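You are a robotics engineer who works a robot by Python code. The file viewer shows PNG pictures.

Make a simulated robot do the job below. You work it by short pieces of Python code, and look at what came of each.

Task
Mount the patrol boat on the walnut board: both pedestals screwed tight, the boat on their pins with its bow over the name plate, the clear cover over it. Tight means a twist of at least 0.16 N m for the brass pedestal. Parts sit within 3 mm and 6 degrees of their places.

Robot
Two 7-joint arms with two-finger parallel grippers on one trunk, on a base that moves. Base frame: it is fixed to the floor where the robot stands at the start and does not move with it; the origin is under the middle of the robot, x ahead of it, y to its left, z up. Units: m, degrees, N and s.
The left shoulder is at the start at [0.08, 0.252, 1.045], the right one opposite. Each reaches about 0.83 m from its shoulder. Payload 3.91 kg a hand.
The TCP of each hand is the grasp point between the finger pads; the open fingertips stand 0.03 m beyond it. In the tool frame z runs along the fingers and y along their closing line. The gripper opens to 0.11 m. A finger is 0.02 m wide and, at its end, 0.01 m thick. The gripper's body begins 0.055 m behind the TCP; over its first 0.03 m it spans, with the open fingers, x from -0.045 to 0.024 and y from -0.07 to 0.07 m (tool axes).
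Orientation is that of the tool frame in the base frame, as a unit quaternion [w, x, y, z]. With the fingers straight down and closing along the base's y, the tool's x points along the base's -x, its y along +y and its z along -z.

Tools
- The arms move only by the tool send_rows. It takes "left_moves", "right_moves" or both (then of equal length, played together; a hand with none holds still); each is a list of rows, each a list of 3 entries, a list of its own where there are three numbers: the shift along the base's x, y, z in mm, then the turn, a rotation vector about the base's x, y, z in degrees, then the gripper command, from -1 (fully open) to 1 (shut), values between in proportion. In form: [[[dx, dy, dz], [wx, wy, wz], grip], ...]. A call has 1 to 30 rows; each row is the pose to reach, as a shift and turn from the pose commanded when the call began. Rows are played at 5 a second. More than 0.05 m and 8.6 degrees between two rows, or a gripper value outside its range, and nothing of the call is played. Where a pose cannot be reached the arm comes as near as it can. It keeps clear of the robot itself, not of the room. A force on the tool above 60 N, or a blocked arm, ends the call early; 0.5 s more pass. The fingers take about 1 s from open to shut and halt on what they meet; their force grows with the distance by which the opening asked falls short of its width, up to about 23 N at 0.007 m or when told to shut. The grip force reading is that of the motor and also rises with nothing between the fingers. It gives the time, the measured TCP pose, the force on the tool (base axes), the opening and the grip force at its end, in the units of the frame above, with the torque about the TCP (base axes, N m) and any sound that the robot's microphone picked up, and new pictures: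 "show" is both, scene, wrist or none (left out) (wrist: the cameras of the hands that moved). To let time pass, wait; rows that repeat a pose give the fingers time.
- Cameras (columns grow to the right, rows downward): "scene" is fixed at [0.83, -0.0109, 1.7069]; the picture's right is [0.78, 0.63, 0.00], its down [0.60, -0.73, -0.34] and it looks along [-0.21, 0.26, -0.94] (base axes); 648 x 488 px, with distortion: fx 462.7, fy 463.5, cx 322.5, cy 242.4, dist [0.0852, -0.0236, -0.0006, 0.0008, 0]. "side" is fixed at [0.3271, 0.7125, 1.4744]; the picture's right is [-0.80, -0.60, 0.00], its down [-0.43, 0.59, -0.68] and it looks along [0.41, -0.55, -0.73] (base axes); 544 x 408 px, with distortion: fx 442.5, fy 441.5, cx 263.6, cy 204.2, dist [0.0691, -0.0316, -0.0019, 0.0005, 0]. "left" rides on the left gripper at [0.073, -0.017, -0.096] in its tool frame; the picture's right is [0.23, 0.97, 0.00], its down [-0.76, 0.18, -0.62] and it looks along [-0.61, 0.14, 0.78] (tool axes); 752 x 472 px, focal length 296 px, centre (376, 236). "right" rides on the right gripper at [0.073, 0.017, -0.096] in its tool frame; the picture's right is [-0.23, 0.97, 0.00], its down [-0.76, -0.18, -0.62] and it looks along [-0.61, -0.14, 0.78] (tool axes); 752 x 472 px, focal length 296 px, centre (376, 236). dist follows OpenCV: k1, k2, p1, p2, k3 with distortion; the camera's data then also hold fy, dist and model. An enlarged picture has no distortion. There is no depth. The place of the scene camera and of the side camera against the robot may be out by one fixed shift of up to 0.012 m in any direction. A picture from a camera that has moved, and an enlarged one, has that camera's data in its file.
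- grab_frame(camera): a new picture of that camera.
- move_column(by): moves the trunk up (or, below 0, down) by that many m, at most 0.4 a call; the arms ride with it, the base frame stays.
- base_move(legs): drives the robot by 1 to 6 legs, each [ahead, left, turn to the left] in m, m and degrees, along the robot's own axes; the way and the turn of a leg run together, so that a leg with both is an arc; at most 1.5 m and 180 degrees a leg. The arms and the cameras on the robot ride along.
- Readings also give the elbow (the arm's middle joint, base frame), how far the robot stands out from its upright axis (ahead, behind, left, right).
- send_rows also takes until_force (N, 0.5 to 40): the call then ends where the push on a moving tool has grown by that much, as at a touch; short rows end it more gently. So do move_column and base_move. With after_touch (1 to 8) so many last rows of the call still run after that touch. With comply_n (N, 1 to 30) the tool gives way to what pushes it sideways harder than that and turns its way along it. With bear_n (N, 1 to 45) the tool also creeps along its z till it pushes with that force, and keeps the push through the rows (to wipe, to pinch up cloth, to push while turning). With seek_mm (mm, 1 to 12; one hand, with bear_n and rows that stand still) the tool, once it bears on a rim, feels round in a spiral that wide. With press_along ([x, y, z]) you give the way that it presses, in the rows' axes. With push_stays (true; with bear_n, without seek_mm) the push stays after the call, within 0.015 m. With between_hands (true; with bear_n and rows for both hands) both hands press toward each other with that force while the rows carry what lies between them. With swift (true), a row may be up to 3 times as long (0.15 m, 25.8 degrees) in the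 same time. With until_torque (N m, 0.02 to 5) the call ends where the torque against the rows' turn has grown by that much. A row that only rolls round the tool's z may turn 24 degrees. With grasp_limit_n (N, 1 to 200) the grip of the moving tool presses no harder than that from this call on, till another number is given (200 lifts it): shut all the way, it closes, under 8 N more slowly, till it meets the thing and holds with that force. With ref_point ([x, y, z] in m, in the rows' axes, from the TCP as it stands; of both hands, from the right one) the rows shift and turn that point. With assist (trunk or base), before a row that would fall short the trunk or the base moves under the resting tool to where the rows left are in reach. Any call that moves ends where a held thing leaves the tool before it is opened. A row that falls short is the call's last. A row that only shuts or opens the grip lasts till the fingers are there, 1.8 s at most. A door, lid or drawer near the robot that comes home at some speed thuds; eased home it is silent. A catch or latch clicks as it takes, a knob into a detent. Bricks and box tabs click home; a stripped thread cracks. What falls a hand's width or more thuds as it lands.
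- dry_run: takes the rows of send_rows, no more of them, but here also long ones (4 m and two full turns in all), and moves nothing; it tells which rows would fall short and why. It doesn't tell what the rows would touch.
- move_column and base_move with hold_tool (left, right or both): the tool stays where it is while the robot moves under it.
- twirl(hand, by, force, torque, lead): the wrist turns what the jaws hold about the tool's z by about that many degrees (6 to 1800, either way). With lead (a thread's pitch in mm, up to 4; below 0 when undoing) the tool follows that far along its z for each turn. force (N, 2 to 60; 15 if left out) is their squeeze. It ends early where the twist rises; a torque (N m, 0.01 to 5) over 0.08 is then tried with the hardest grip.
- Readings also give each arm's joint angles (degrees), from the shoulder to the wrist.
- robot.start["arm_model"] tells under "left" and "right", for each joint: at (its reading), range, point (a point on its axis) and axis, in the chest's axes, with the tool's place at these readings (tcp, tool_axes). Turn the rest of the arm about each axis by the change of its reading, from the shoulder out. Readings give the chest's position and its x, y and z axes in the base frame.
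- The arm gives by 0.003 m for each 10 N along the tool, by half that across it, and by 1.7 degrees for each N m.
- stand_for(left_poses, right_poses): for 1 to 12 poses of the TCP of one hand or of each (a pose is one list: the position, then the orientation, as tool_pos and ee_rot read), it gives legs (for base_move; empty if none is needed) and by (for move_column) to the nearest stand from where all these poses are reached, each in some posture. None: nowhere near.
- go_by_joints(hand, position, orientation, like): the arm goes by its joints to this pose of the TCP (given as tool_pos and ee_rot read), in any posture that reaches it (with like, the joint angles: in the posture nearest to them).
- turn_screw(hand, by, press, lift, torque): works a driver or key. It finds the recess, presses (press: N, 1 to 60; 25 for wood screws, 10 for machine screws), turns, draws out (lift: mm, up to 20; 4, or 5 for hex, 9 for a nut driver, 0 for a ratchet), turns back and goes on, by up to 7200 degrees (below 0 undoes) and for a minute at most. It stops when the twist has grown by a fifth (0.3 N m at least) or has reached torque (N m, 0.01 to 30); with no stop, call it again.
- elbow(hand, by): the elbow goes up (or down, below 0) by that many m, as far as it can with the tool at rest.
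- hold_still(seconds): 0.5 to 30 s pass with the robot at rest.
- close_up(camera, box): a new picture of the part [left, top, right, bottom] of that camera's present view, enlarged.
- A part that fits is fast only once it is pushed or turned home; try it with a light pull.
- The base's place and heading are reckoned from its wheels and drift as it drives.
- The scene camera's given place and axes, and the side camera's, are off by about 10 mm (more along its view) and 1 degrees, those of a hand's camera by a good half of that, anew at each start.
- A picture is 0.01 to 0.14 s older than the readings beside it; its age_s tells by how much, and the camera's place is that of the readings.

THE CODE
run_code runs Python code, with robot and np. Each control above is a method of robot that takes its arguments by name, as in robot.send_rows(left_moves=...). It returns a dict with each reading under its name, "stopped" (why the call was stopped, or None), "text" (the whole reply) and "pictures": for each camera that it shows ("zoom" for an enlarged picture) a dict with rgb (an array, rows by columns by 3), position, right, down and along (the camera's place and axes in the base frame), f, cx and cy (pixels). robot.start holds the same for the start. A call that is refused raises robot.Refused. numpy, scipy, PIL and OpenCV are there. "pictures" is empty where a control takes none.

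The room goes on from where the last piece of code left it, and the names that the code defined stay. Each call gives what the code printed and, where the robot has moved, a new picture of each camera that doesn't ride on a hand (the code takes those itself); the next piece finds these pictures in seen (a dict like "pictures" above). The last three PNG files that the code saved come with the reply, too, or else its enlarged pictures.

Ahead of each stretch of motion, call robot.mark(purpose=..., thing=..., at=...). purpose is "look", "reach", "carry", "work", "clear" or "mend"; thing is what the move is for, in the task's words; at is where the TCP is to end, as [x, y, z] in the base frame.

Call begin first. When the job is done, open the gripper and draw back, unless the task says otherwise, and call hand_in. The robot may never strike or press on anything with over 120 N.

Request:
begin()

```text
The code runs in /workdir/runs/start0.
time: 0.0
left_tool_pos: [0.5338, 0.1664, 1.0026]
left_ee_rot: [0.0, 0.0, 1.0, 0.001]
left_ft_force: [-0.1, -0.2, 0.1]
left_torque: [0.02, -0.02, -0.02]
left_opening: 0.1101
left_gripper_force: 0.1
left_joint angles: [137.6, 33.9, -84.7, 92.7, -77.3, 102.5, -119.2]
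left_elbow: [0.3631, 0.4144, 1.1172]
right_tool_pos: [0.3914, -0.1817, 1.0334]
right_ee_rot: [0.0, 0.0, 1.0, 0.0]
right_ft_force: [-0.3, 0.3, 0.4]
right_torque: [-0.01, 0.07, -0.02]
right_opening: 0.1102
right_gripper_force: 0.2
right_joint angles: [133.3, 43.2, -66.6, 121.3, -66.7, 111.2, -96.0]
right_elbow: [0.3347, -0.461, 1.0997]
trunk travel left (down, up): [-0.306, 0.208]
robot x, y, heading: [0.0035, 0.0064, -0.1]
stands out: [0.584, 0.315, 0.482, 0.533]
chest position: [0.0632, -0.0011, 1.0551]
chest axes: [[0.836, 0.0, -0.5488], [0.0, 1.0, 0.0], [0.5488, 0.0, 0.836]]
at 0 s; pictures: scene, side
```

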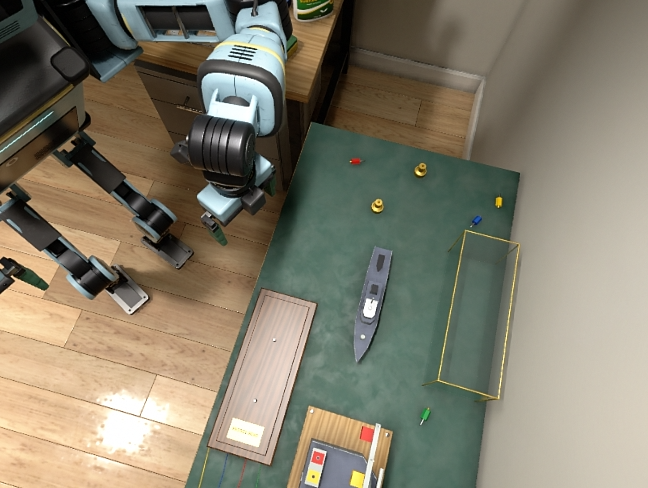

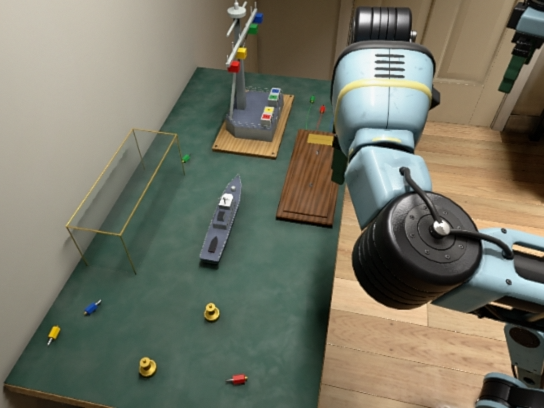

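```python
import numpy as np, cv2
from PIL import Image
print(robot.start.keys())
for k,v in robot.start['pictures'].items():
    print(k,{a:(b if a!='rgb' else b.shape) for a,b in v.items()})
print(robot.start['arm_model'])
def save(p,name):
    Image.fromarray(np.asarray(p['rgb']).astype(np.uint8)).save(name)
r=robot.close_up(camera='scene',box=[190,275,350,475]); z1=r['pictures']['zoom']; save(z1,'a.png'); print(r['text'],{a:(b if a!='rgb' else b.shape) for a,b in z1.items()})
r=robot.close_up(camera='scene',box=[345,145,445,225]); z2=r['pictures']['zoom']; save(z2,'b.png')
r=robot.close_up(camera='side',box=[125,290,235,390]); z3=r['pictures']['zoom']; save(z3,'c.png')
```

```text
dict_keys(['stopped', 'text', 'time', 'left_tool_pos', 'left_ee_rot', 'left_ft_force', 'left_torque', 'left_opening', 'left_gripper_force', 'left_joint angles', 'left_elbow', 'right_tool_pos', 'right_ee_rot', 'right_ft_force', 'right_torque', 'right_opening', 'right_gripper_force', 'right_joint angles', 'right_elbow', 'trunk travel left (down, up)', 'robot x, y, heading', 'stands out', 'chest position', 'chest axes', 'pictures', 'arm_model'])
scene {'position': array([ 0.83  , -0.0109,  1.7069]), 'right': array([0.7751, 0.6318, 0.    ]), 'down': array([ 0.5952, -0.7302, -0.3356]), 'along': array([-0.212 ,  0.2601, -0.942 ]), 'f': 462.7, 'cx': 322.5, 'cy': 242.4, 'fy': 463.5, 'dist': array([ 0.0852, -0.0236, -0.0006,  0.0008,  0.    ]), 'model': 'radial', 'age_s': 0.08, 'rgb': (488, 648, 3)}
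right {'position': array([ 0.3189, -0.1656,  1.1297]), 'right': array([2.264e-01, 9.740e-01, 9.000e-04]), 'down': array([ 0.7623, -0.1777,  0.6224]), 'along': array([ 0.6064, -0.1402, -0.7828]), 'f': 295.8, 'cx': 376.0, 'cy': 236.0, 'age_s': 0.041, 'rgb': (472, 752, 3)}
left {'position': array([0.4602, 0.1503, 1.0986]), 'right': array([-0.2286,  0.9736, -0.0012]), 'down': array([0.7603, 0.1792, 0.6244]), 'along': array([ 0.608 ,  0.1419, -0.7812]), 'f': 295.8, 'cx': 376.0, 'cy': 236.0, 'age_s': 0.035, 'rgb': (472, 752, 3)}
side {'position': array([0.3271, 0.7125, 1.4744]), 'right': array([-0.8033, -0.5956,  0.    ]), 'down': array([-0.4342,  0.5857, -0.6845]), 'along': array([ 0.4076, -0.5498, -0.7291]), 'f': 442.5, 'cx': 263.6, 'cy': 204.2, 'fy': 441.5, 'dist': array([ 0.0691, -0.0316, -0.0019,  0.0005,  0.    ]), 'model': 'radial', 'age_s': 0.119, 'rgb': (408, 544, 3)}
{'left': {'at': [137.6, 33.94, -84.67, 92.74, -77.25, 102.52, -119.19], 'range': [[-66.0, 170.0], [-23.0, 147.0], [-147.0, 147.0], [2.0, 144.0], [-164.0, 164.0], [-115.0, 115.0], [-172.0, 172.0]], 'point': [[0.02, 0.182, 0.0], [0.02, 0.252, 0.0], [0.0759, 0.3077, 0.0612], [0.2154, 0.413, 0.2181], [0.26, 0.3448, 0.2807], [0.3184, 0.1669, 0.3733], [0.3486, 0.1669, 0.3273]], 'axis': [[0.0, -1.0, 0.0], [-0.7384, 0.0, 0.6744], [-0.5595, -0.5583, -0.6126], [0.7702, -0.077, -0.6332], [-0.2793, 0.8518, -0.4433], [0.7293, 0.4884, 0.4792], [-0.5492, 0.0003, 0.8357]], 'slides': [False, False, False, False, False, False, False], 'tcp': [0.4227, 0.1668, 0.2145], 'tool_axes': [[-0.8357, -0.0008, -0.5492], [-0.0005, 1.0, -0.0006], [0.5492, -0.0003, -0.8357]]}, 'right': {'at': [133.34, 43.23, -66.59, 121.26, -66.69, 111.23, -95.99], 'range': [[-66.0, 170.0], [-23.0, 147.0], [-147.0, 147.0], [2.0, 144.0], [-164.0, 164.0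], [-115.0, 115.0], [-172.0, 172.0]], 'point': [[0.02, -0.182, 0.0], [0.02, -0.252, 0.0], [0.0729, -0.3204, 0.0499], [0.2019, -0.4599, 0.188], [0.2068, -0.3759, 0.2471], [0.1823, -0.1823, 0.3215], [0.2124, -0.1823, 0.2755]], 'axis': [[0.0, -1.0, 0.0], [0.6864, 0.0, -0.7272], [0.5299, -0.6849, 0.5001], [-0.8278, -0.2895, 0.4806], [-0.1174, 0.927, 0.3562], [-0.8314, 0.1044, -0.5458], [0.5488, 0.0002, -0.836]], 'slides': [False, False, False, False, False, False, False], 'tcp': [0.2865, -0.1822, 0.1627], 'tool_axes': [[-0.836, 0.0001, -0.5488], [0.0, 1.0, 0.0002], [0.5488, 0.0002, -0.836]]}}
2.49 times; it has an f, cx and cy of its own {'position': array([ 0.83  , -0.0109,  1.7069]), 'right': array([0.7751, 0.6318, 0.    ]), 'down': array([ 0.5952, -0.7302, -0.3356]), 'along': array([-0.212 ,  0.2601, -0.942 ]), 'f': 1153.6, 'cx': 453.9, 'cy': -80.8, 'age_s': 0.08, 'rgb': (488, 648, 3)}
at 0 s; pictures: a.png, b.png, c.png
```

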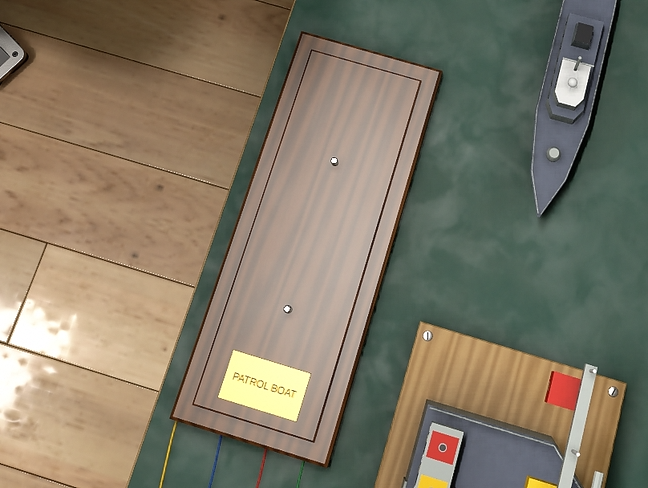

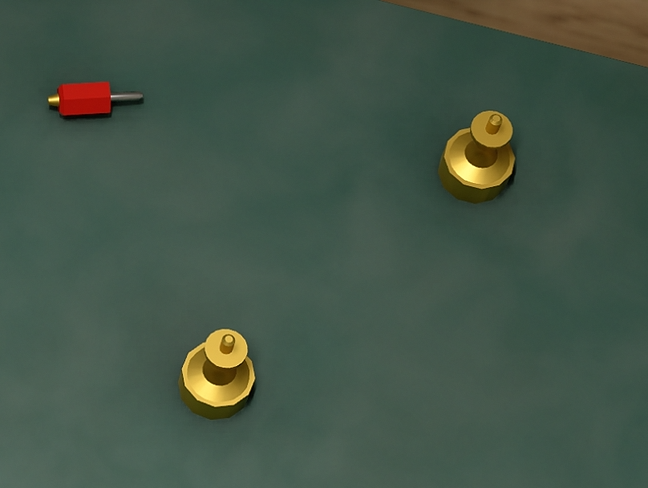

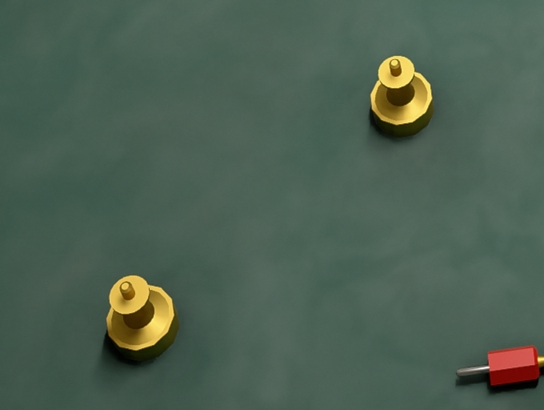

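```python
save(robot.start['pictures']['left'],'a.png')
save(robot.start['pictures']['right'],'b.png')
r=robot.close_up(camera='side',box=[250,115,370,235]); z4=r['pictures']['zoom']; save(z4,'c.png')
```

```text
at 0 s; pictures: a.png, b.png, c.png
```

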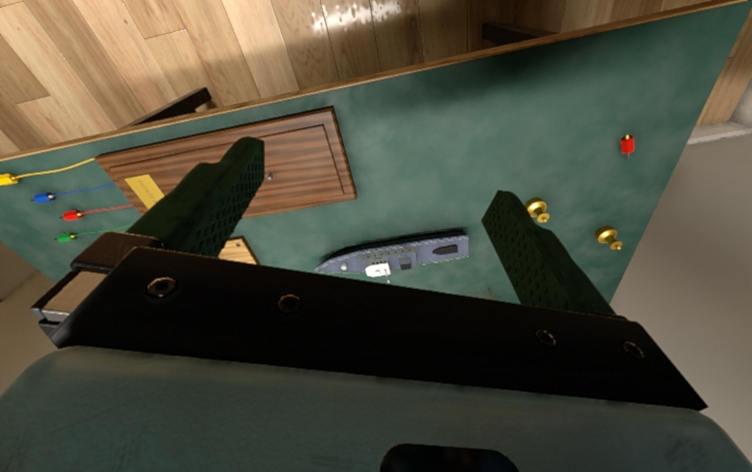

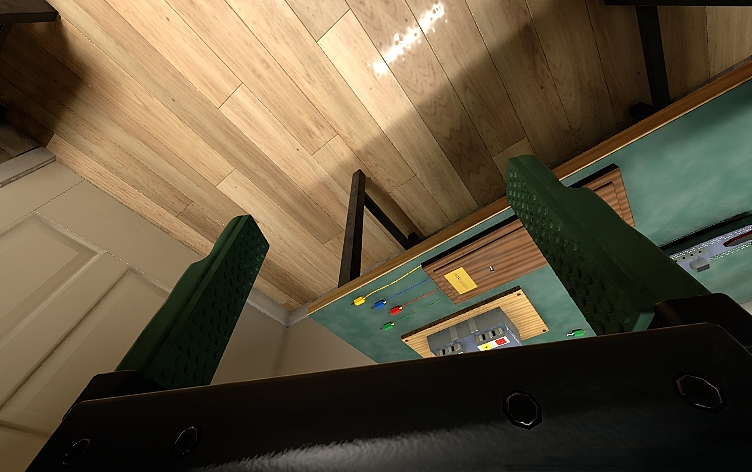

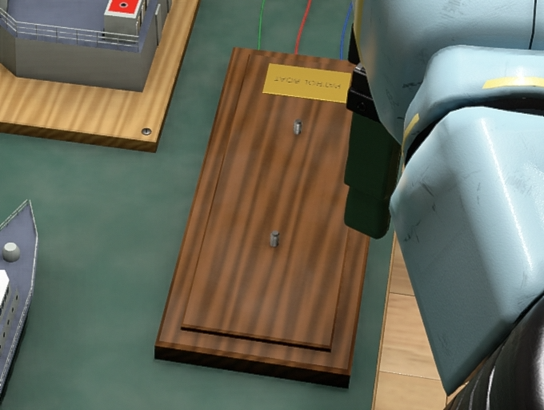

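```python
def zoom(cam,box,name=None):
    r=robot.close_up(camera=cam,box=[int(b) for b in box]); p=r['pictures']['zoom']
    if name: save(p,name)
    return p
def ray(p,u,v):
    fx=p['f']; fy=p.get('fy',fx)
    if 'dist' in p and p['dist'] is not None:
        K=np.array([[fx,0,p['cx']],[0,fy,p['cy']],[0,0,1.]])
        x,y=cv2.undistortPoints(np.array([[[u,v]]],float),K,np.array(p['dist'],float))[0,0]
    else:
        x=(u-p['cx'])/fx; y=(v-p['cy'])/fy
    d=np.array(p['along'])+x*np.array(p['right'])+y*np.array(p['down'])
    return np.array(p['position'],float), d/np.linalg.norm(d)
def tri(*obs):
    A=np.zeros((3,3));b=np.zeros(3);R=[]
    for p,u,v in obs:
        o,d=ray(p,u,v);M=np.eye(3)-np.outer(d,d);A+=M;b+=M@o;R.append((M,o))
    X=np.linalg.solve(A,b)
    return X,[round(float(np.linalg.norm(M@(X-o))*1000),1) for M,o in R]
def onz(p,u,v,z):
    o,d=ray(p,u,v);return o+d*(z-o[2])/d[2]
def proj(p,X):
    X=np.asarray(X,float)-p['position'];x=X@p['right'];y=X@p['down'];z=X@p['along']
    x=x/z;y=y/z
    if 'dist' in p and p['dist'] is not None:
        k1,k2,p1,p2,k3=p['dist'];r2=x*x+y*y;s=1+k1*r2+k2*r2**2+k3*r2**3
        x,y=x*s+2*p1*x*y+p2*(r2+2*x*x),y*s+p1*(r2+2*y*y)+2*p2*x*y
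    return np.stack([p['cx']+p['f']*x,p['cy']+p.get('fy',p['f'])*y],-1)
np.set_printoptions(precision=4,suppress=True)
z5=zoom('scene',[310,240,440,370],'a.png')
z6=zoom('side',[165,165,275,275],'b.png')
z7=zoom('side',[50,115,210,285],'c.png')
print('stud1',tri((z1,334,160),(z4,275,233)))
print('stud2',tri((z1,287,309),(z4,298,122)))
print('pin A',tri((z2,228,340),(z3,394.5,63)))
print('pin B',tri((z2,495,119),(z3,126,286)))
print('board c',tri((z1,441,71),(z4,155,346)),tri((z1,302,32),(z4,350,374)),tri((z1,329,466),(z4,234,48)))
```

```text
stud1 (array([0.6783, 0.0346, 0.7443]), [10.0, 10.0])
stud2 (array([ 0.7271, -0.0758,  0.7457]), [10.9, 10.9])
pin A (array([0.656 , 0.4215, 0.7403]), [9.0, 9.0])
pin B (array([0.6784, 0.5653, 0.7349]), [9.3, 9.3])
board c (array([0.6959, 0.1521, 0.7201]), [10.2, 10.2]) (array([0.5793, 0.0998, 0.7243]), [8.3, 8.3]) (array([ 0.8267, -0.1418,  0.7285]), [10.9, 10.9])
at 0 s; pictures: a.png, b.png, c.png
```

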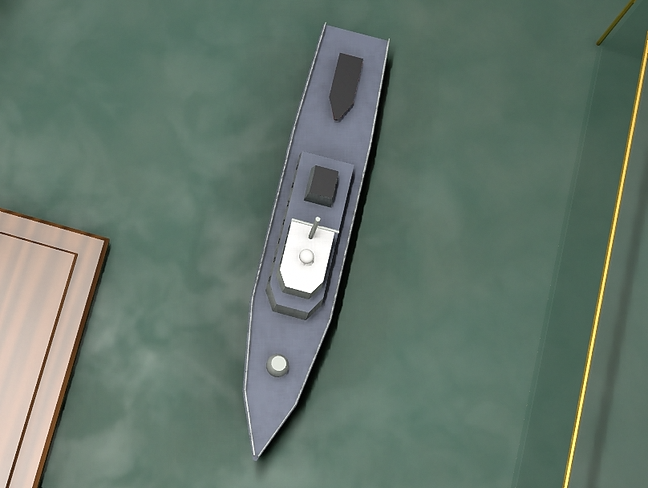

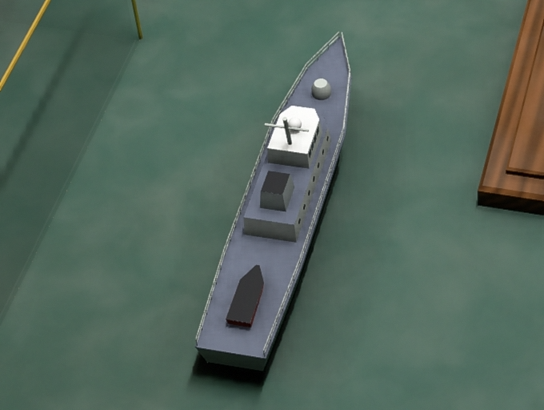

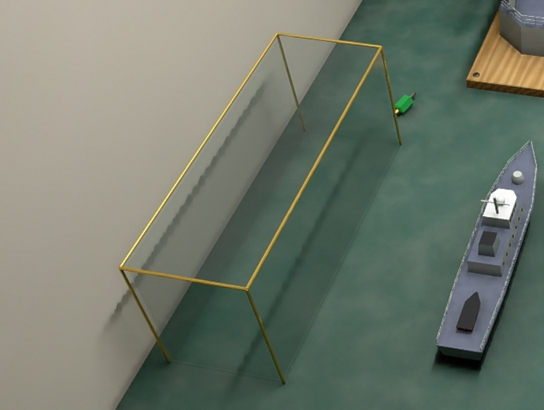

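```python
L1=zoom('left',[80,80,380,260],'a.png')
L2=zoom('left',[490,120,680,270],'b.png')
R1=zoom('right',[400,150,660,350],'c.png')
for p in (L1,L2,R1): print({a:(b if a!='rgb' else b.shape) for a,b in p.items()})
```

```text
{'position': array([0.4602, 0.1503, 1.0986]), 'right': array([-0.2286,  0.9736, -0.0012]), 'down': array([0.7603, 0.1792, 0.6244]), 'along': array([ 0.608 ,  0.1419, -0.7812]), 'f': 741.5, 'cx': 742.0, 'cy': 401.4, 'age_s': 0.035, 'rgb': (472, 752, 3)}
{'position': array([0.4602, 0.1503, 1.0986]), 'right': array([-0.2286,  0.9736, -0.0012]), 'down': array([0.7603, 0.1792, 0.6244]), 'along': array([ 0.608 ,  0.1419, -0.7812]), 'f': 930.8, 'cx': -281.7, 'cy': 365.0, 'age_s': 0.035, 'rgb': (472, 752, 3)}
{'position': array([ 0.3189, -0.1656,  1.1297]), 'right': array([0.2264, 0.974 , 0.0009]), 'down': array([ 0.7623, -0.1777,  0.6224]), 'along': array([ 0.6064, -0.1402, -0.7828]), 'f': 698.1, 'cx': 12.6, 'cy': 203.0, 'age_s': 0.041, 'rgb': (472, 752, 3)}
at 0 s; pictures: a.png, b.png, c.png
```

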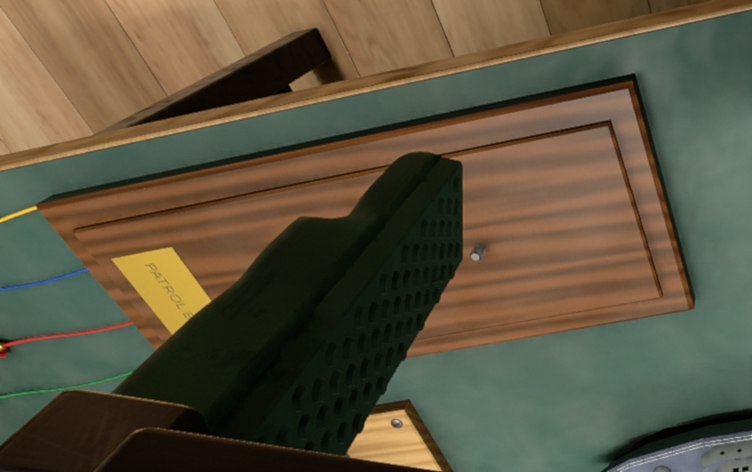

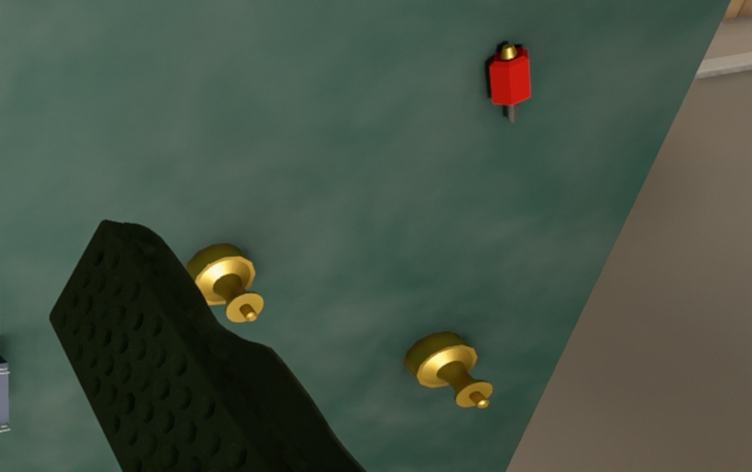

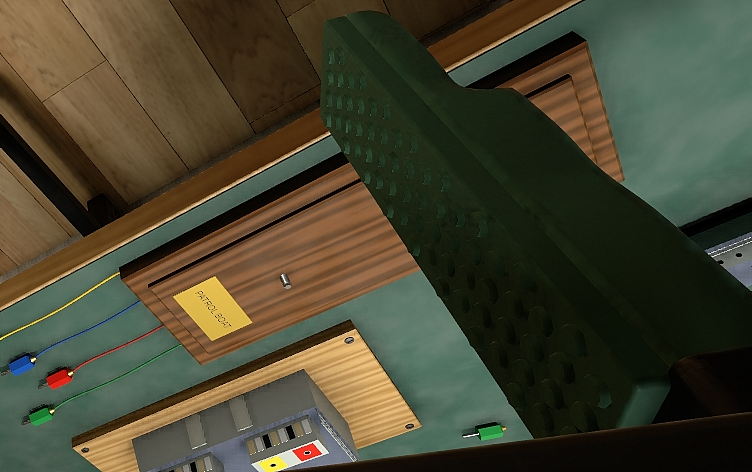

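```python
z8=zoom('scene',[400,220,540,410],'a.png')
z9=zoom('scene',[0,90,300,330],'b.png')
z10=zoom('side',[190,0,330,170],'c.png')
```

```text
at 0 s; pictures: a.png, b.png, c.png
```

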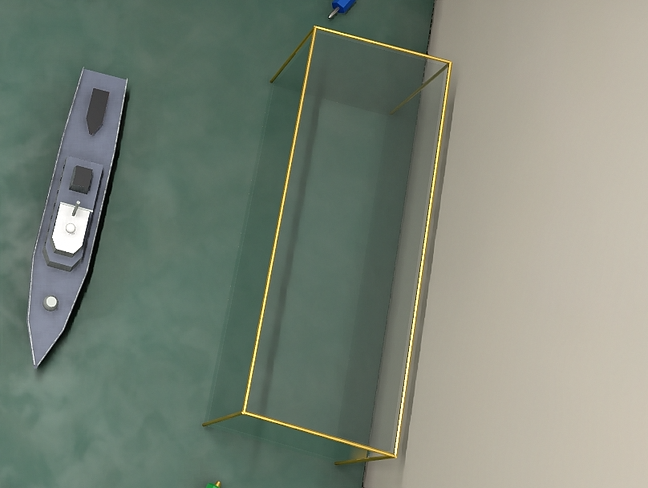

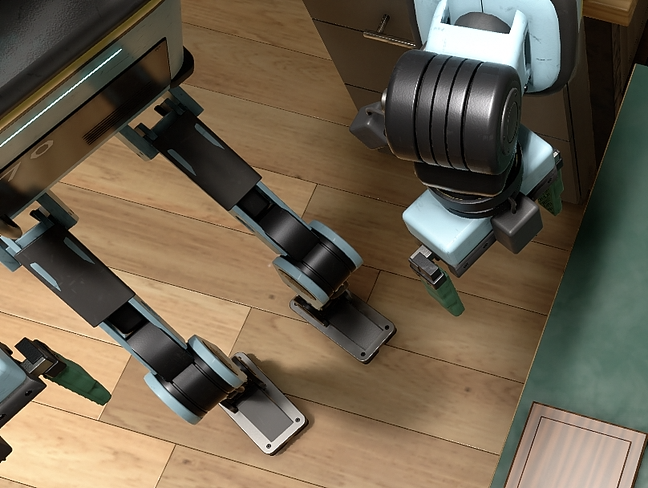

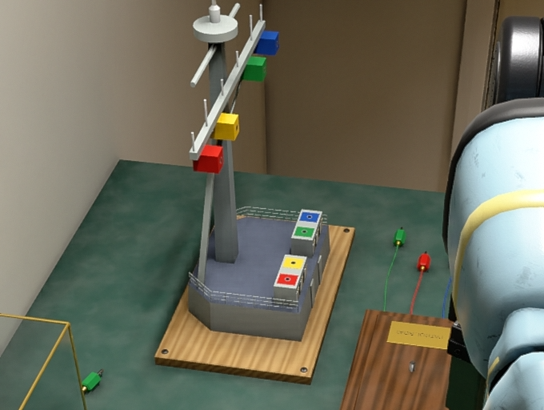

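```python
from scipy.optimize import least_squares
from scipy.spatial.transform import Rotation as Rot
def q2R(q): return Rot.from_quat([q[1],q[2],q[3],q[0]]).as_matrix()
def R2q(R):
    q=Rot.from_matrix(R).as_quat(); return [float(q[3]),float(q[0]),float(q[1]),float(q[2])]
for p in (z1,z2,z5,z8,z9): p['cam']='scene'
for p in (z3,z4,z6,z7,z10): p['cam']='side'
L1['cam']=L2['cam']='left'; R1['cam']='right'
OBS={
'stud1':[(z1,334,160),(z4,275,233),(L1,476,256)],
'stud2':[(z1,287,309),(z4,298,122),(R1,288,286)],
'pinA':[(z2,228,340),(z3,394.5,63),(L2,251,316)],
'pinB':[(z2,495,119),(z3,126,286),(L2,483,404)],
'bFL':[(z1,441,71),(z4,155,346),(L1,693,308),(R1,624,180)],
'bNL':[(z1,302,32),(z4,350,374),(L1,634,81),(R1,586,41)],
'bFR':[(z1,329,466),(z4,234,48),(R1,201,365)],
'bNR':[(z1,171,417),(L1,37,207),(R1,121,277)],
'pNL':[(z1,233,350),(L1,172,248),(R1,215,276)],
'pNR':[(z1,218,398),(L1,112,258),(R1,173,295)],
'pFL':[(z1,310,373),(z4,263,93),(R1,252,322)],
'pFR':[(z1,297,421),(z4,269,64),(R1,212,341)],
'iNL':[(z1,311,50),(z4,331,346),(L1,610,125),(R1,570,77)],
'iFL':[(z1,421,81),(z4,182,325),(L1,661,297)],
'iNR':[(z1,193,404),(L1,75,230),(R1,149,288)],
'scr1':[(z1,427,335),(z4,146,131),(L1,396,423),(R1,349,340)],
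'scr2':[(z1,612,391),(z10,164,351),(R1,409,426)],
'cNL':[(z8,315,27),(z7,248,289)],'cFL':[(z8,451,63),(z7,121,268)],'cFR':[(z8,395,457),(z7,278,35)],'cNR':[(z8,244,412),(z7,381,47)],
'cbNL':[(z8,272,81),(z7,284,384)],'cbFL':[(z8,391,112),(z7,169,363)],'cbNR':[(z8,204,425),(z7,401,145)],'cbFR':[(z8,336,464),(z7,305,131)],
'turret':[(z5,278,363),(z6,321,83)],
}
def corr(p,c):
    # c: shift (cam axes, m) and rotvec (cam axes, rad)
    A=np.stack([p['right'],p['down'],p['along']],1)
    U,_,Vt=np.linalg.svd(A);A=U@Vt
    q=dict(p);q['position']=p['position']+A@c[:3]
    B=A@Rot.from_rotvec(c[3:6]).as_matrix()
    q['right'],q['down'],q['along']=B[:,0],B[:,1],B[:,2]
    return q
cams=['scene','side','left','right']
LEVEL=[['bFL','bNL','bFR','bNR'],['pNL','pNR','pFL','pFR'],['iNL','iFL','iNR'],['stud1','stud2'],['pinA','pinB'],['scr1','scr2'],['cNL','cFL','cFR','cNR'],['cbNL','cbFL','cbNR','cbFR']]
VERT=[('cNL','cbNL'),('cFL','cbFL'),('cNR','cbNR'),('cFR','cbFR')]
def BA():
    names=list(OBS);X0=np.array([tri(*OBS[n])[0] for n in names])
    def res(x):
        C={c:x[6*i:6*i+6] for i,c in enumerate(cams)};X=dict(zip(names,x[24:].reshape(-1,3)));r=[]
        for c in cams:
            s=np.array([.01,.01,.015,.015,.015,.015]) if c in('scene','side') else np.array([.004,.004,.005,.007,.007,.007])
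            r+=list(C[c]/s)
        for n in names:
            for p,u,v in OBS[n]:
                r+=list((proj(corr(p,C[p['cam']]),X[n])-[u,v])/1.0)
        for g in LEVEL:
            zz=np.array([X[n][2] for n in g]);r+=list((zz-zz.mean())/.0004)
        for a,b in VERT: r+=list((X[a]-X[b])[:2]/.0007)
        return np.array(r)
    s=least_squares(res,np.r_[np.zeros(24),X0.ravel()],loss='soft_l1',f_scale=2,x_scale=.01)
    cov=np.linalg.inv(s.jac.T@s.jac)
    return {c:s.x[6*i:6*i+6] for i,c in enumerate(cams)},dict(zip(names,s.x[24:].reshape(-1,3))),s,np.sqrt(np.diag(cov))
C,X,s,sd=BA()
for c in cams: print(c,C[c][:3]*1000,np.degrees(C[c][3:]))
for i,n in enumerate(X): print(n,X[n],sd[24+3*i:27+3*i]*1000,[np.round(proj(corr(p,C[p['cam']]),X[n])-[u,v],1) for p,u,v in OBS[n]])
```

```text
scene [ 3.462  -7.7192 -4.059 ] [ 1.0166  0.6836 -0.8449]
side [ 9.8427  3.4721 -9.233 ] [-0.1211 -0.3253  0.7444]
left [-2.2585  4.1693 -4.0008] [-0.1805  0.1978  0.2805]
right [ 0.8253 -3.5306  7.09  ] [ 0.5027 -0.2012  0.0642]
stud1 [0.6704 0.0568 0.7561] [4.672  3.159  5.8305] [array([-0.1,  0.3]), array([0.4, 0.1]), array([0.3, 0.2])]
stud2 [ 0.7194 -0.0526  0.7561] [5.0885 3.357  5.8276] [array([ 0.3, -0.3]), array([-0. , -0.5]), array([-0.3, -0.4])]
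pinA [0.6465 0.4401 0.7641] [4.7466 5.4446 5.7631] [array([0.1, 0.2]), array([0.4, 0.3]), array([0.1, 0.4])]
pinB [0.668  0.581  0.7641] [5.1283 6.8183 5.7832] [array([ 0.2, -0.2]), array([ 0.1, -0.1]), array([-0.1, -0.2])]
bFL [0.6874 0.1742 0.7379] [4.8214 3.5443 5.9863] [array([ 0.5, -0.3]), array([ 0.8, -1.4]), array([0.9, 0.5]), array([-0.4, -0.6])]
bNL [0.5715 0.123  0.738 ] [4.0559 3.1913 5.96  ] [array([-0.5, -1. ]), array([-0.2,  0.6]), array([-1.1,  0.7]), array([ 0.2, -0.3])]
bFR [ 0.8187 -0.1181  0.7382] [5.9946 3.8274 5.9838] [array([-1.3,  0.4]), array([-1.5,  0.5]), array([ 0.2, -0.5])]
bNR [ 0.7025 -0.1702  0.7381] [5.0882 3.9284 5.9727] [array([-0.4,  0.9]), array([ 0.6, -1.4]), array([0.7, 1.6])]
pNL [ 0.7071 -0.1023  0.7465] [5.028  3.5265 5.9006] [array([1., 0.]), array([-0.2, -0.4]), array([-0.1, -0.1])]
pNR [ 0.7211 -0.135   0.7463] [5.1696 3.7211 5.9043] [array([-0., -1.]), array([-0. ,  0.2]), array([-0.6,  0.7])]
pFL [ 0.7642 -0.0766  0.7464] [5.4714 3.5258 5.9107] [array([ 0.3, -0. ]), array([ 0.1, -0.5]), array([ 0.1, -0.4])]
pFR [ 0.7795 -0.1087  0.7465] [5.6255 3.6894 5.9121] [array([-0.1,  0.1]), array([-0.3, -0.2]), array([-0.1, -0.6])]
iNL [0.5913 0.1151 0.7445] [4.1592 3.1776 5.8891] [array([0.5, 0.2]), array([-0.6,  1. ]), array([-0.6, -1.1]), array([0.2, 0.9])]
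iFL [0.6803 0.1547 0.7443] [4.7597 3.432  5.8996] [array([-0.6,  0. ]), array([-0.1, -0.3]), array([0.3, 0.2])]
iNR [ 0.7096 -0.151   0.7443] [5.1063 3.8008 5.8977] [array([ 0.1, -0.1]), array([-0.5,  0.8]), array([ 0.2, -1.3])]
scr1 [0.8164 0.0026 0.7372] [5.8753 3.4432 6.1004] [array([0.2, 0.5]), array([0.9, 0.3]), array([0.7, 0.2]), array([-0.2,  0.3])]
scr2 [0.9547 0.0644 0.7371] [7.1371 3.8117 6.1333] [array([ 0.6, -0.1]), array([1.4, 0.3]), array([0.1, 0.6])]
cNL [0.8348 0.459  0.8497] [6.1362 5.8507 5.1596] [array([-0.3,  0. ]), array([-0.7,  0.2])]
cFL [0.9318 0.5022 0.8497] [7.0482 6.4096 5.1662] [array([-0.5, -0.6]), array([-0.6, -0.1])]
cFR [1.0541 0.2278 0.8496] [8.0148 4.6046 5.1741] [array([-0.2, -0. ]), array([-0.3, -0.7])]
cNR [0.9574 0.1853 0.8499] [7.0521 4.1316 5.1691] [array([-0.2,  0.5]), array([0.2, 0.9])]
cbNL [0.8349 0.4593 0.7234] [6.1658 5.8729 6.193 ] [array([-0.6,  0. ]), array([-0.1, -0.5])]
cbFL [0.9315 0.5025 0.7234] [7.0759 6.4301 6.1967] [array([0.2, 0.5]), array([ 0.3, -0.2])]
cbNR [0.9573 0.1851 0.7234] [7.0865 4.1496 6.197 ] [array([ 0. , -0.1]), array([-0.5,  0.1])]
cbFR [1.0542 0.2276 0.7234] [8.051  4.6219 6.2013] [array([ 0.1, -0.2]), array([0. , 0.1])]
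turret [0.8055 0.1764 0.7622] [5.7168 3.75   5.8197] [array([0.1, 0. ]), array([0.1, 0. ])]
at 0 s; pictures: none, as the robot has not moved
```

```python
S0=dict(robot.start['pictures']['scene'],cam='scene');D0=dict(robot.start['pictures']['side'],cam='side')
LL=dict(robot.start['pictures']['left'],cam='left');RR=dict(robot.start['pictures']['right'],cam='right')
cc=lambda p:corr(p,C[p['cam']])
d=X['stud1']-X['stud2'];th=np.arctan2(d[1],d[0])-np.pi/2;print('theta',np.degrees(th),np.linalg.norm(d))
U=np.array([np.cos(th),np.sin(th),0]);V=np.array([-np.sin(th),np.cos(th),0])
uv=lambda P:np.array([P@U,P@V,P[2]])
zt=.7234
for n,(p,u,v,z) in {'tab NL':(S0,311,123,zt),'tab FL':(S0,520,173,zt),'tab back':(S0,478,487,zt),'tab front':(S0,186,487,zt),'tab FR':(D0,197,67,zt),'tab NR':(RR,308,313,zt),
 'leg1 foot':(RR,359,172,0),'footL':(S0,192,253,0),'footR':(S0,147,298,0),'desk corner':(S0,306,101,.75),'desk foot':(S0,287,190,0)}.items():
    P=onz(cc(p),u,v,z);print(n,P,uv(P))
for n in X: print(n,uv(X[n]))
def Rdown(yaw): return Rot.from_euler('z',yaw,degrees=True).as_matrix()@np.diag([-1.,1,-1])
cov_c=np.mean([X[n] for n in('cNL','cFL','cFR','cNR')],0);mid=(X['stud1']+X['stud2'])/2
poses=[[*X['pinA'][:2],.756,*R2q(Rdown(90))],[*X['pinB'][:2],.756,*R2q(Rdown(90))],[*X['stud1'][:2],.78,*R2q(Rdown(90))],[*X['stud2'][:2],.78,*R2q(Rdown(90))],
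 [.775,.25,.76,*R2q(Rdown(114))],[*cov_c[:2],.83,*R2q(Rdown(114))],[*cov_c[:2],.92,*R2q(Rdown(114))],[*mid[:2],1.0,*R2q(Rdown(114))]]
poses=[[float(a) for a in p] for p in poses]
print(robot.stand_for(left_poses=poses)['text'])
```

```text
theta 24.126528260807927 0.11986741805902215
tab NL [0.3763 0.5201 0.7234] [0.5561 0.3208 0.7234]
tab FL [0.8521 0.7341 0.7234] [1.0777 0.3217 0.7234]
tab back [1.1382 0.1042 0.7234] [ 1.0814 -0.3701  0.7234]
tab front [ 0.7191 -0.2442  0.7234] [ 0.5564 -0.5168  0.7234]
tab FR [ 1.2793 -0.2189  0.7234] [ 1.078  -0.7227  0.7234]
tab NR [ 0.7943 -0.4272  0.7234] [ 0.5503 -0.7146  0.7234]
leg1 foot [ 0.8318 -0.3588  0.    ] [ 0.6124 -0.6675  0.    ]
footL [0.0787 0.1494 0.    ] [0.1329 0.1041 0.    ]
footR [ 0.0797 -0.081   0.    ] [ 0.0396 -0.1065  0.    ]
desk corner [0.3378 0.5467 0.75  ] [0.5318 0.3609 0.75  ]
desk foot [0.1791 0.5923 0.    ] [0.4055 0.4673 0.    ]
stud1 [ 0.6351 -0.2222  0.7561]
stud2 [ 0.6351 -0.3421  0.7561]
pinA [0.7699 0.1374 0.7641]
pinB [0.8471 0.2572 0.7641]
bFL [ 0.6986 -0.122   0.7379]
bNL [ 0.5719 -0.1214  0.738 ]
bFR [ 0.6989 -0.4424  0.7382]
bNR [ 0.5715 -0.4425  0.7381]
pNL [ 0.6035 -0.3825  0.7465]
pNR [ 0.603  -0.4179  0.7463]
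pFL [ 0.6662 -0.3823  0.7464]
pFR [ 0.667  -0.4178  0.7465]
iNL [ 0.5867 -0.1366  0.7445]
iFL [ 0.6841 -0.1369  0.7443]
iNR [ 0.5859 -0.4278  0.7443]
scr1 [ 0.7461 -0.3313  0.7372]
scr2 [ 0.8977 -0.3314  0.7371]
cNL [0.9495 0.0776 0.8497]
cFL [1.0556 0.0775 0.8497]
cFR [ 1.0551 -0.223   0.8496]
cNR [ 0.9495 -0.2222  0.8499]
cbNL [0.9497 0.0779 0.7234]
cbFL [1.0556 0.0779 0.7234]
cbNR [ 0.9494 -0.2224  0.7234]
cbFR [ 1.0551 -0.2231  0.7234]
turret [ 0.8072 -0.1682  0.7622]
legs: [[0.375, 0.0, 0.0]]
by: 0.0
at 0 s; pictures: scene, side
```

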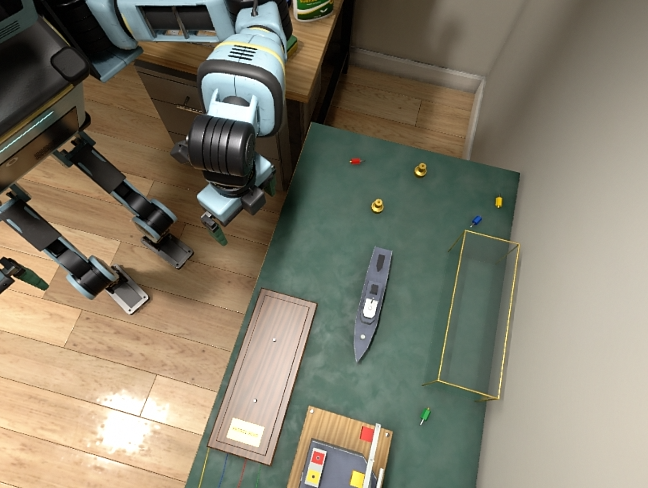

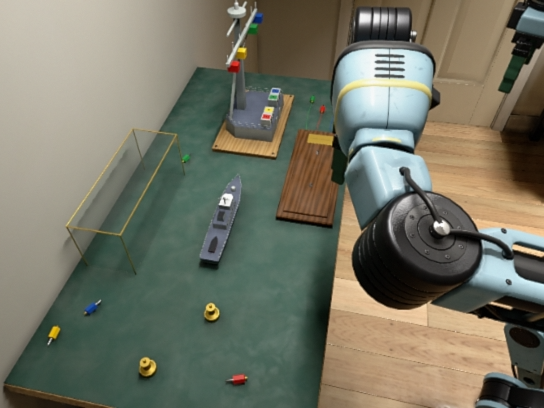

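```python
print('red box',tri((cc(z1),563,390),(cc(z10),209,152)),'yard end',tri((cc(z1),590,366),(cc(z10),193,153)))
for u_,v_ in [(474,92),(463,155)]:
    P=onz(cc(S0),u_,v_,0);print('baseboard foot',uv(P))
st=robot.start
def dry(hand,way,base=(0,0,0),st=None):
    st=st or robot.start
    p0=np.array(st[hand+'_tool_pos']);R0=q2R(st[hand+'_ee_rot'])
    Rb=Rot.from_euler('z',base[2],degrees=True).as_matrix();rows=[]
    for P,R in way:
        P=Rb.T@(np.array(P)-[base[0],base[1],0]);R=Rb.T@R
        rows.append([[float(a) for a in (P-p0)*1000],[float(a) for a in Rot.from_matrix(R@R0.T).as_rotvec(degrees=True)],-1])
    return robot.dry_run(**{hand+'_moves':rows})
A_=X['pinA'];B_=X['pinB'];s1=X['stud1'];s2=X['stud2']
at=lambda P,z:np.array([P[0],P[1],z])
way=[(at(A_,.85),Rdown(114)),(at(A_,.756),Rdown(114)),(at(s2,.83),Rdown(114)),(at(s2,.777),Rdown(114)),(at(s2,.777),Rdown(-20)),(at(B_,.85),Rdown(114)),(at(B_,.756),Rdown(114)),(at(s1,.83),Rdown(114)),(at(s1,.777),Rdown(114)),(at(s1,.777),Rdown(-20)),
 ([.775,.25,.86],Rdown(114)),([.775,.25,.76],Rdown(114)),(at(mid,.82),Rdown(114)),(at(cov_c,.92),Rdown(114)),(at(cov_c,.83),Rdown(114)),(at(cov_c,.92),Rdown(114)),(at(mid,1.0),Rdown(114)),(at(mid,.84),Rdown(114))]
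for b in [(0.375,0,0),(0.32,0,0),(0.28,0,0),(0.32,-0.05,0)]:
    r=dry('left',way,b);print(b,r['text'])
```

```text
red box (array([0.9023, 0.0302, 0.9718]), [1.2, 1.2]) yard end (array([0.9052, 0.05  , 0.9792]), [0.4, 0.4])
baseboard foot [1.0638 1.158  0.    ]
baseboard foot [1.0737 0.8293 0.    ]
Traceback (most recent call last):
  File "code8", line 19, in <module>
    r=dry('left',way,b);print(b,r['text'])
  File "code8", line 13, in dry
    return robot.dry_run(**{hand+'_moves':rows})
           ~~~~~~~~~~~~~^^^^^^^^^^^^^^^^^^^^^^^^
Refused: row 17 goes too far
at 0 s; pictures: scene, side
```

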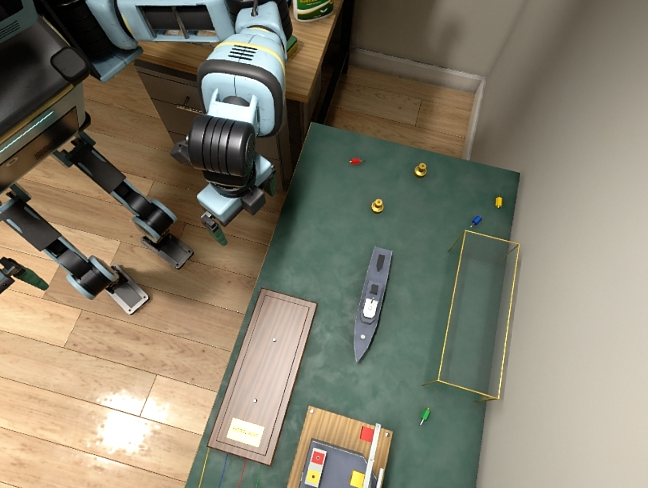

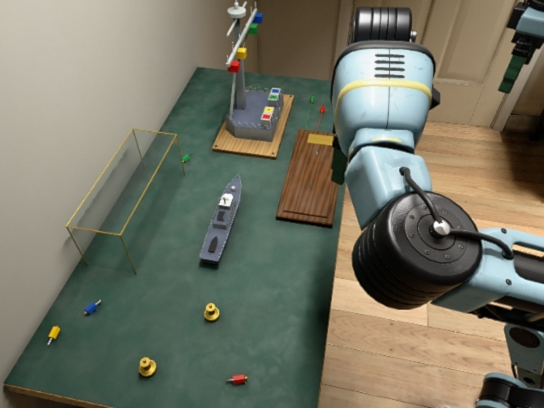

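```python
for b in [(0.375,0,0),(0.32,0,0),(0.28,0,0),(0.32,-0.05,0)]:
    for w in (way[:10],way[10:]):
        r=dry('left',w,b);print(b,r['text'])
print(r.keys())
```

```text
(0.375, 0, 0) left hand would fall short: row 3, 4, 5, 6, 8, 9, 10 (row 3: joint 4 at its end (1 is at the shoulder); short by 0.443 m and 0.0 degrees; another posture of the arm reaches the last pose; with assist the robot looks for a place from which the rows are in reach)
(0.375, 0, 0) every row is in reach
(0.32, 0, 0) every row is in reach
(0.32, 0, 0) every row is in reach
(0.28, 0, 0) every row is in reach
(0.28, 0, 0) every row is in reach
(0.32, -0.05, 0) every row is in reach
(0.32, -0.05, 0) every row is in reach
dict_keys(['stopped', 'text', 'every row is in reach', 'pictures'])
at 0 s; pictures: scene, side
```

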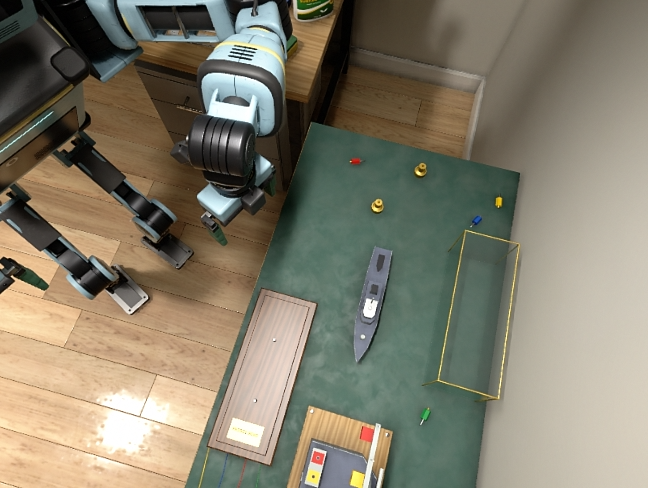

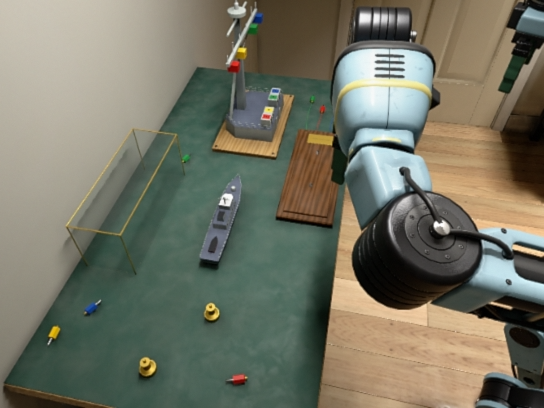

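```python
for b in [(0.25,0,0),(0.22,0,0)]:
    print(b,dry('left',way[10:],b)['text'])
def zoom_at(cam,P,half,name=None):
    base=robot.grab_frame(camera=cam);p=dict(base['pictures'][cam],cam=cam)
    u,v=proj(cc(p),P);h,w=p['rgb'].shape[:2];hw=half*w/h
    u=np.clip(u,hw,w-hw);v=np.clip(v,half,h-half)
    z=zoom(cam,[u-hw,v-half,u+hw,v+half],name);z['cam']=cam;return z
def tile(ps,name,cols=2,scale=1):
    ims=[np.asarray(p['rgb'] if isinstance(p,dict) else p).astype(np.uint8) for p in ps]
    H=max(i.shape[0] for i in ims);W=max(i.shape[1] for i in ims);rows=-(-len(ims)//cols)
    o=np.zeros((rows*H,cols*W,3),np.uint8)
    for k,i in enumerate(ims): o[k//cols*H:k//cols*H+i.shape[0],k%cols*W:k%cols*W+i.shape[1]]=i
    Image.fromarray(o).save(name)
def crop(p,u,v,half,k):
    # virtual enlarged crop
    M=np.array([[k,0,-(u-half)*k],[0,k,-(v-half)*k]],float)
    q=dict(p);q['rgb']=cv2.warpAffine(np.asarray(p['rgb']).astype(np.uint8),M,(int(2*half*k),int(2*half*k)),flags=cv2.INTER_CUBIC)
    q['f']=p['f']*k;q['cx']=(p['cx']-(u-half))*k;q['cy']=(p['cy']-(v-half))*k
    if 'fy' in p:q['fy']=p['fy']*k
    return q
def crop_at(p,P,half,k):
    u,v=proj(cc(p),P);return crop(p,u,v,half,k)
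PA=[zoom_at(c,at(A_,.743),h) for c,h in(('scene',40),('side',34),('left',39))]
PB=[zoom_at(c,at(B_,.743),h) for c,h in(('scene',40),('side',34),('left',39))]
cB=[crop_at(p,at(B_,.743),h,k) for p,h,k in zip(PB,(62.5,62.5,100),(4,4,2.5))]
cA=[crop_at(p,at(A_,.743),h,k) for p,h,k in zip(PA,(62.5,62.5,100),(4,4,2.5))]
tile(cB,'a.png',3);tile(cA,'b.png',3)
```

```text
(0.25, 0, 0) every row is in reach
(0.22, 0, 0) left hand would fall short: row 4, 5, 6 (row 4: the arm is stretched; short by 0.016 m and 0.0 degrees; another posture of the arm reaches the last pose; with assist the robot looks for a place from which the rows are in reach)
at 0 s; pictures: scene, side, a.png, b.png
```

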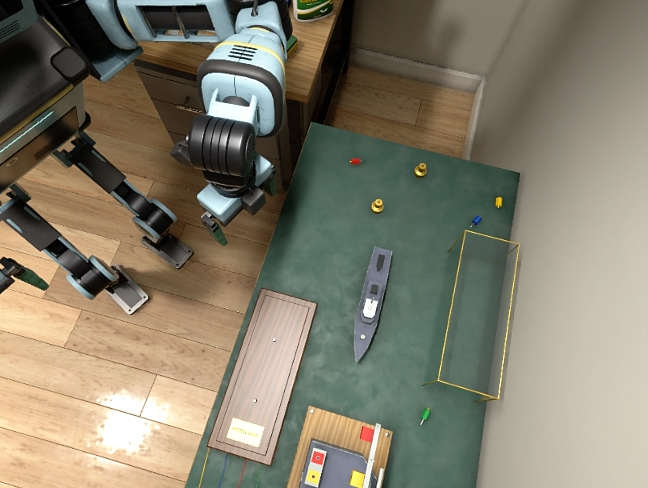

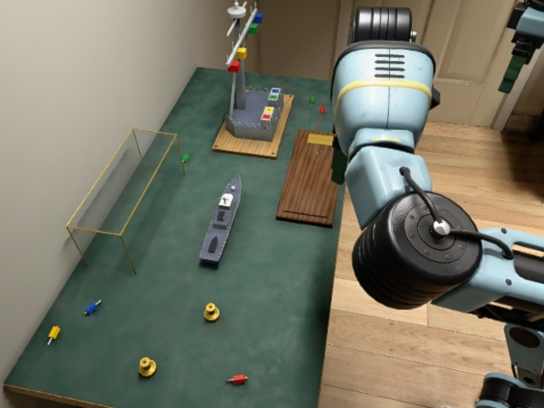

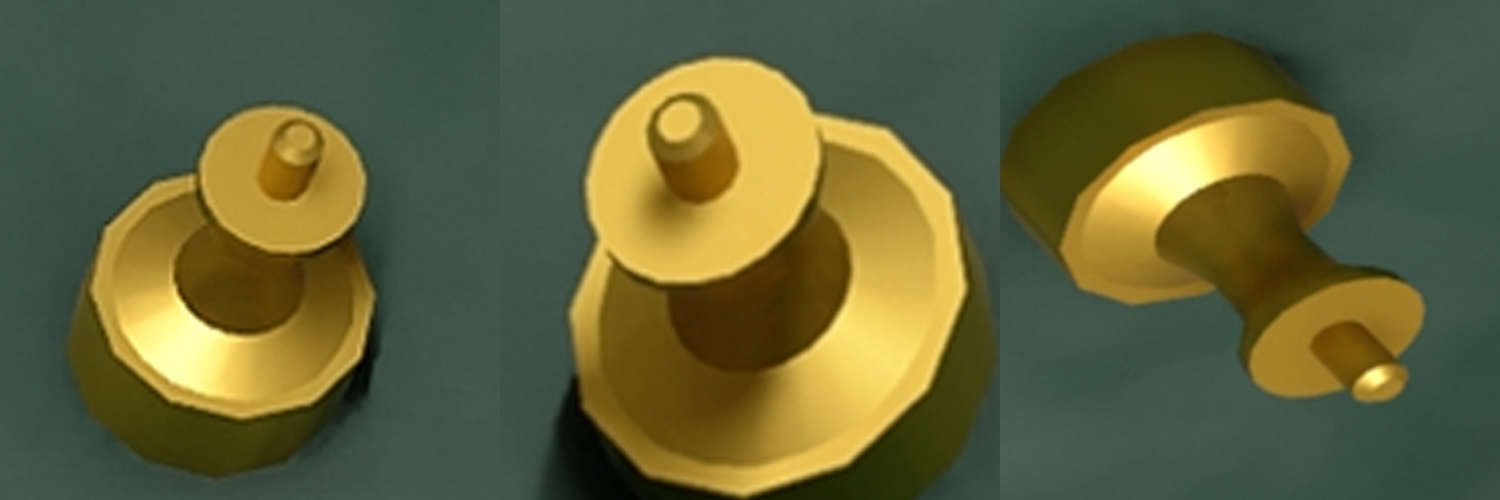

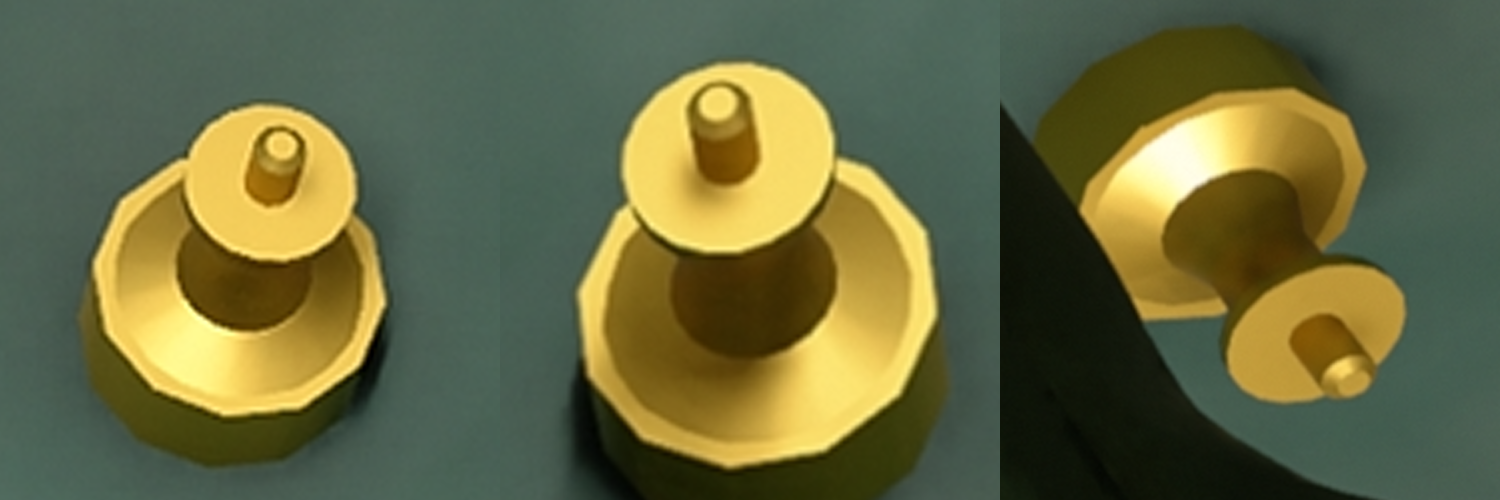

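```python
for nm,cs,o in(('A',cA,[[(281,146),(217,103),(351,381)],[(271,181),(229,157),(316,333)],[(240,283),(258,305),(222,203)]]),('B',cB,[[(299,137),(179,122),(381,382)],[(283,178),(203,171),(336,338)],[(233,293),(268,303),(206,202)]])):
    for k,oo in zip(('pin','disc','foot top'),o):
        print(nm,k,tri(*[(cc(p),*a) for p,a in zip(cs,oo)]))
def verts(p,pts,z,c):
    P=np.array([onz(cc(p),u,v,z) for u,v in pts])[:,:2]
    s=least_squares(lambda x:np.linalg.norm(P-x[:2],axis=1)-x[2],[c[0],c[1],.015]).x
    a=np.degrees(np.arctan2(*(P-s[:2]).T[::-1]));print(s,np.round(a%30,0))
verts(cA[0],[(221,417),(386,305),(375,237),(156,390),(107,335),(93,265),(120,197)],.736,A_)
verts(cA[1],[(231,469),(323,453),(437,314),(426,230),(78,295),(87,378),(143,443)],.736,A_)
verts(cB[0],[(246,419),(176,406),(90,293),(105,229),(159,183),(376,295),(364,358)],.736,B_)
verts(cB[1],[(246,497),(146,477),(70,317),(82,407),(388,126),(452,193),(467,287),(430,387)],.736,B_)
print(tri((cc(cB[0]),246,419),(cc(cB[2]),135,304)))
for z in (.720,.7234): print(onz(cc(cB[0]),218,477,z),onz(cc(cB[0]),246,419,.736))
Bs=zoom('scene',[335,240,415,305]);Bb=zoom('scene',[325,300,405,368]);Ds=zoom('side',[180,215,250,272]);Db=zoom('side',[192,168,262,225]);Lb=zoom('left',[305,205,480,305],'c.png')
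Bs['cam']=Bb['cam']='scene';Ds['cam']=Db['cam']='side';Lb['cam']='left'
tile([Bs,Bb],'a.png');tile([Ds,Db],'b.png')
```

```text
A pin (array([0.6465, 0.4403, 0.765 ]), [0.2, 0.2, 0.2])
A disc (array([0.6464, 0.4404, 0.7572]), [0.1, 0.1, 0.1])
A foot top (array([0.6463, 0.4405, 0.7351]), [0.1, 0.1, 0.2])
B pin (array([0.6681, 0.5813, 0.7642]), [0.2, 0.3, 0.2])
B disc (array([0.6681, 0.5814, 0.7568]), [0.2, 0.1, 0.1])
B foot top (array([0.6681, 0.5814, 0.7347]), [0.3, 0.1, 0.2])
[0.6465 0.4399 0.0141] [0. 1. 0. 3. 3. 3. 1.]
[0.6461 0.4407 0.0141] [3. 2. 2. 3. 2. 2. 3.]
[0.6684 0.5802 0.014 ] [11. 12. 10.  9.  7. 10. 10.]
[0.6676 0.5815 0.0141] [10.  9. 11.  9. 10. 10. 10.  9.]
(array([0.6767, 0.5676, 0.7451]), [3.4, 3.4])
[0.6766 0.5719 0.72  ] [0.6774 0.5696 0.736 ]
[0.6771 0.57   0.7234] [0.6774 0.5696 0.736 ]
at 0 s; pictures: c.png, a.png, b.png
```

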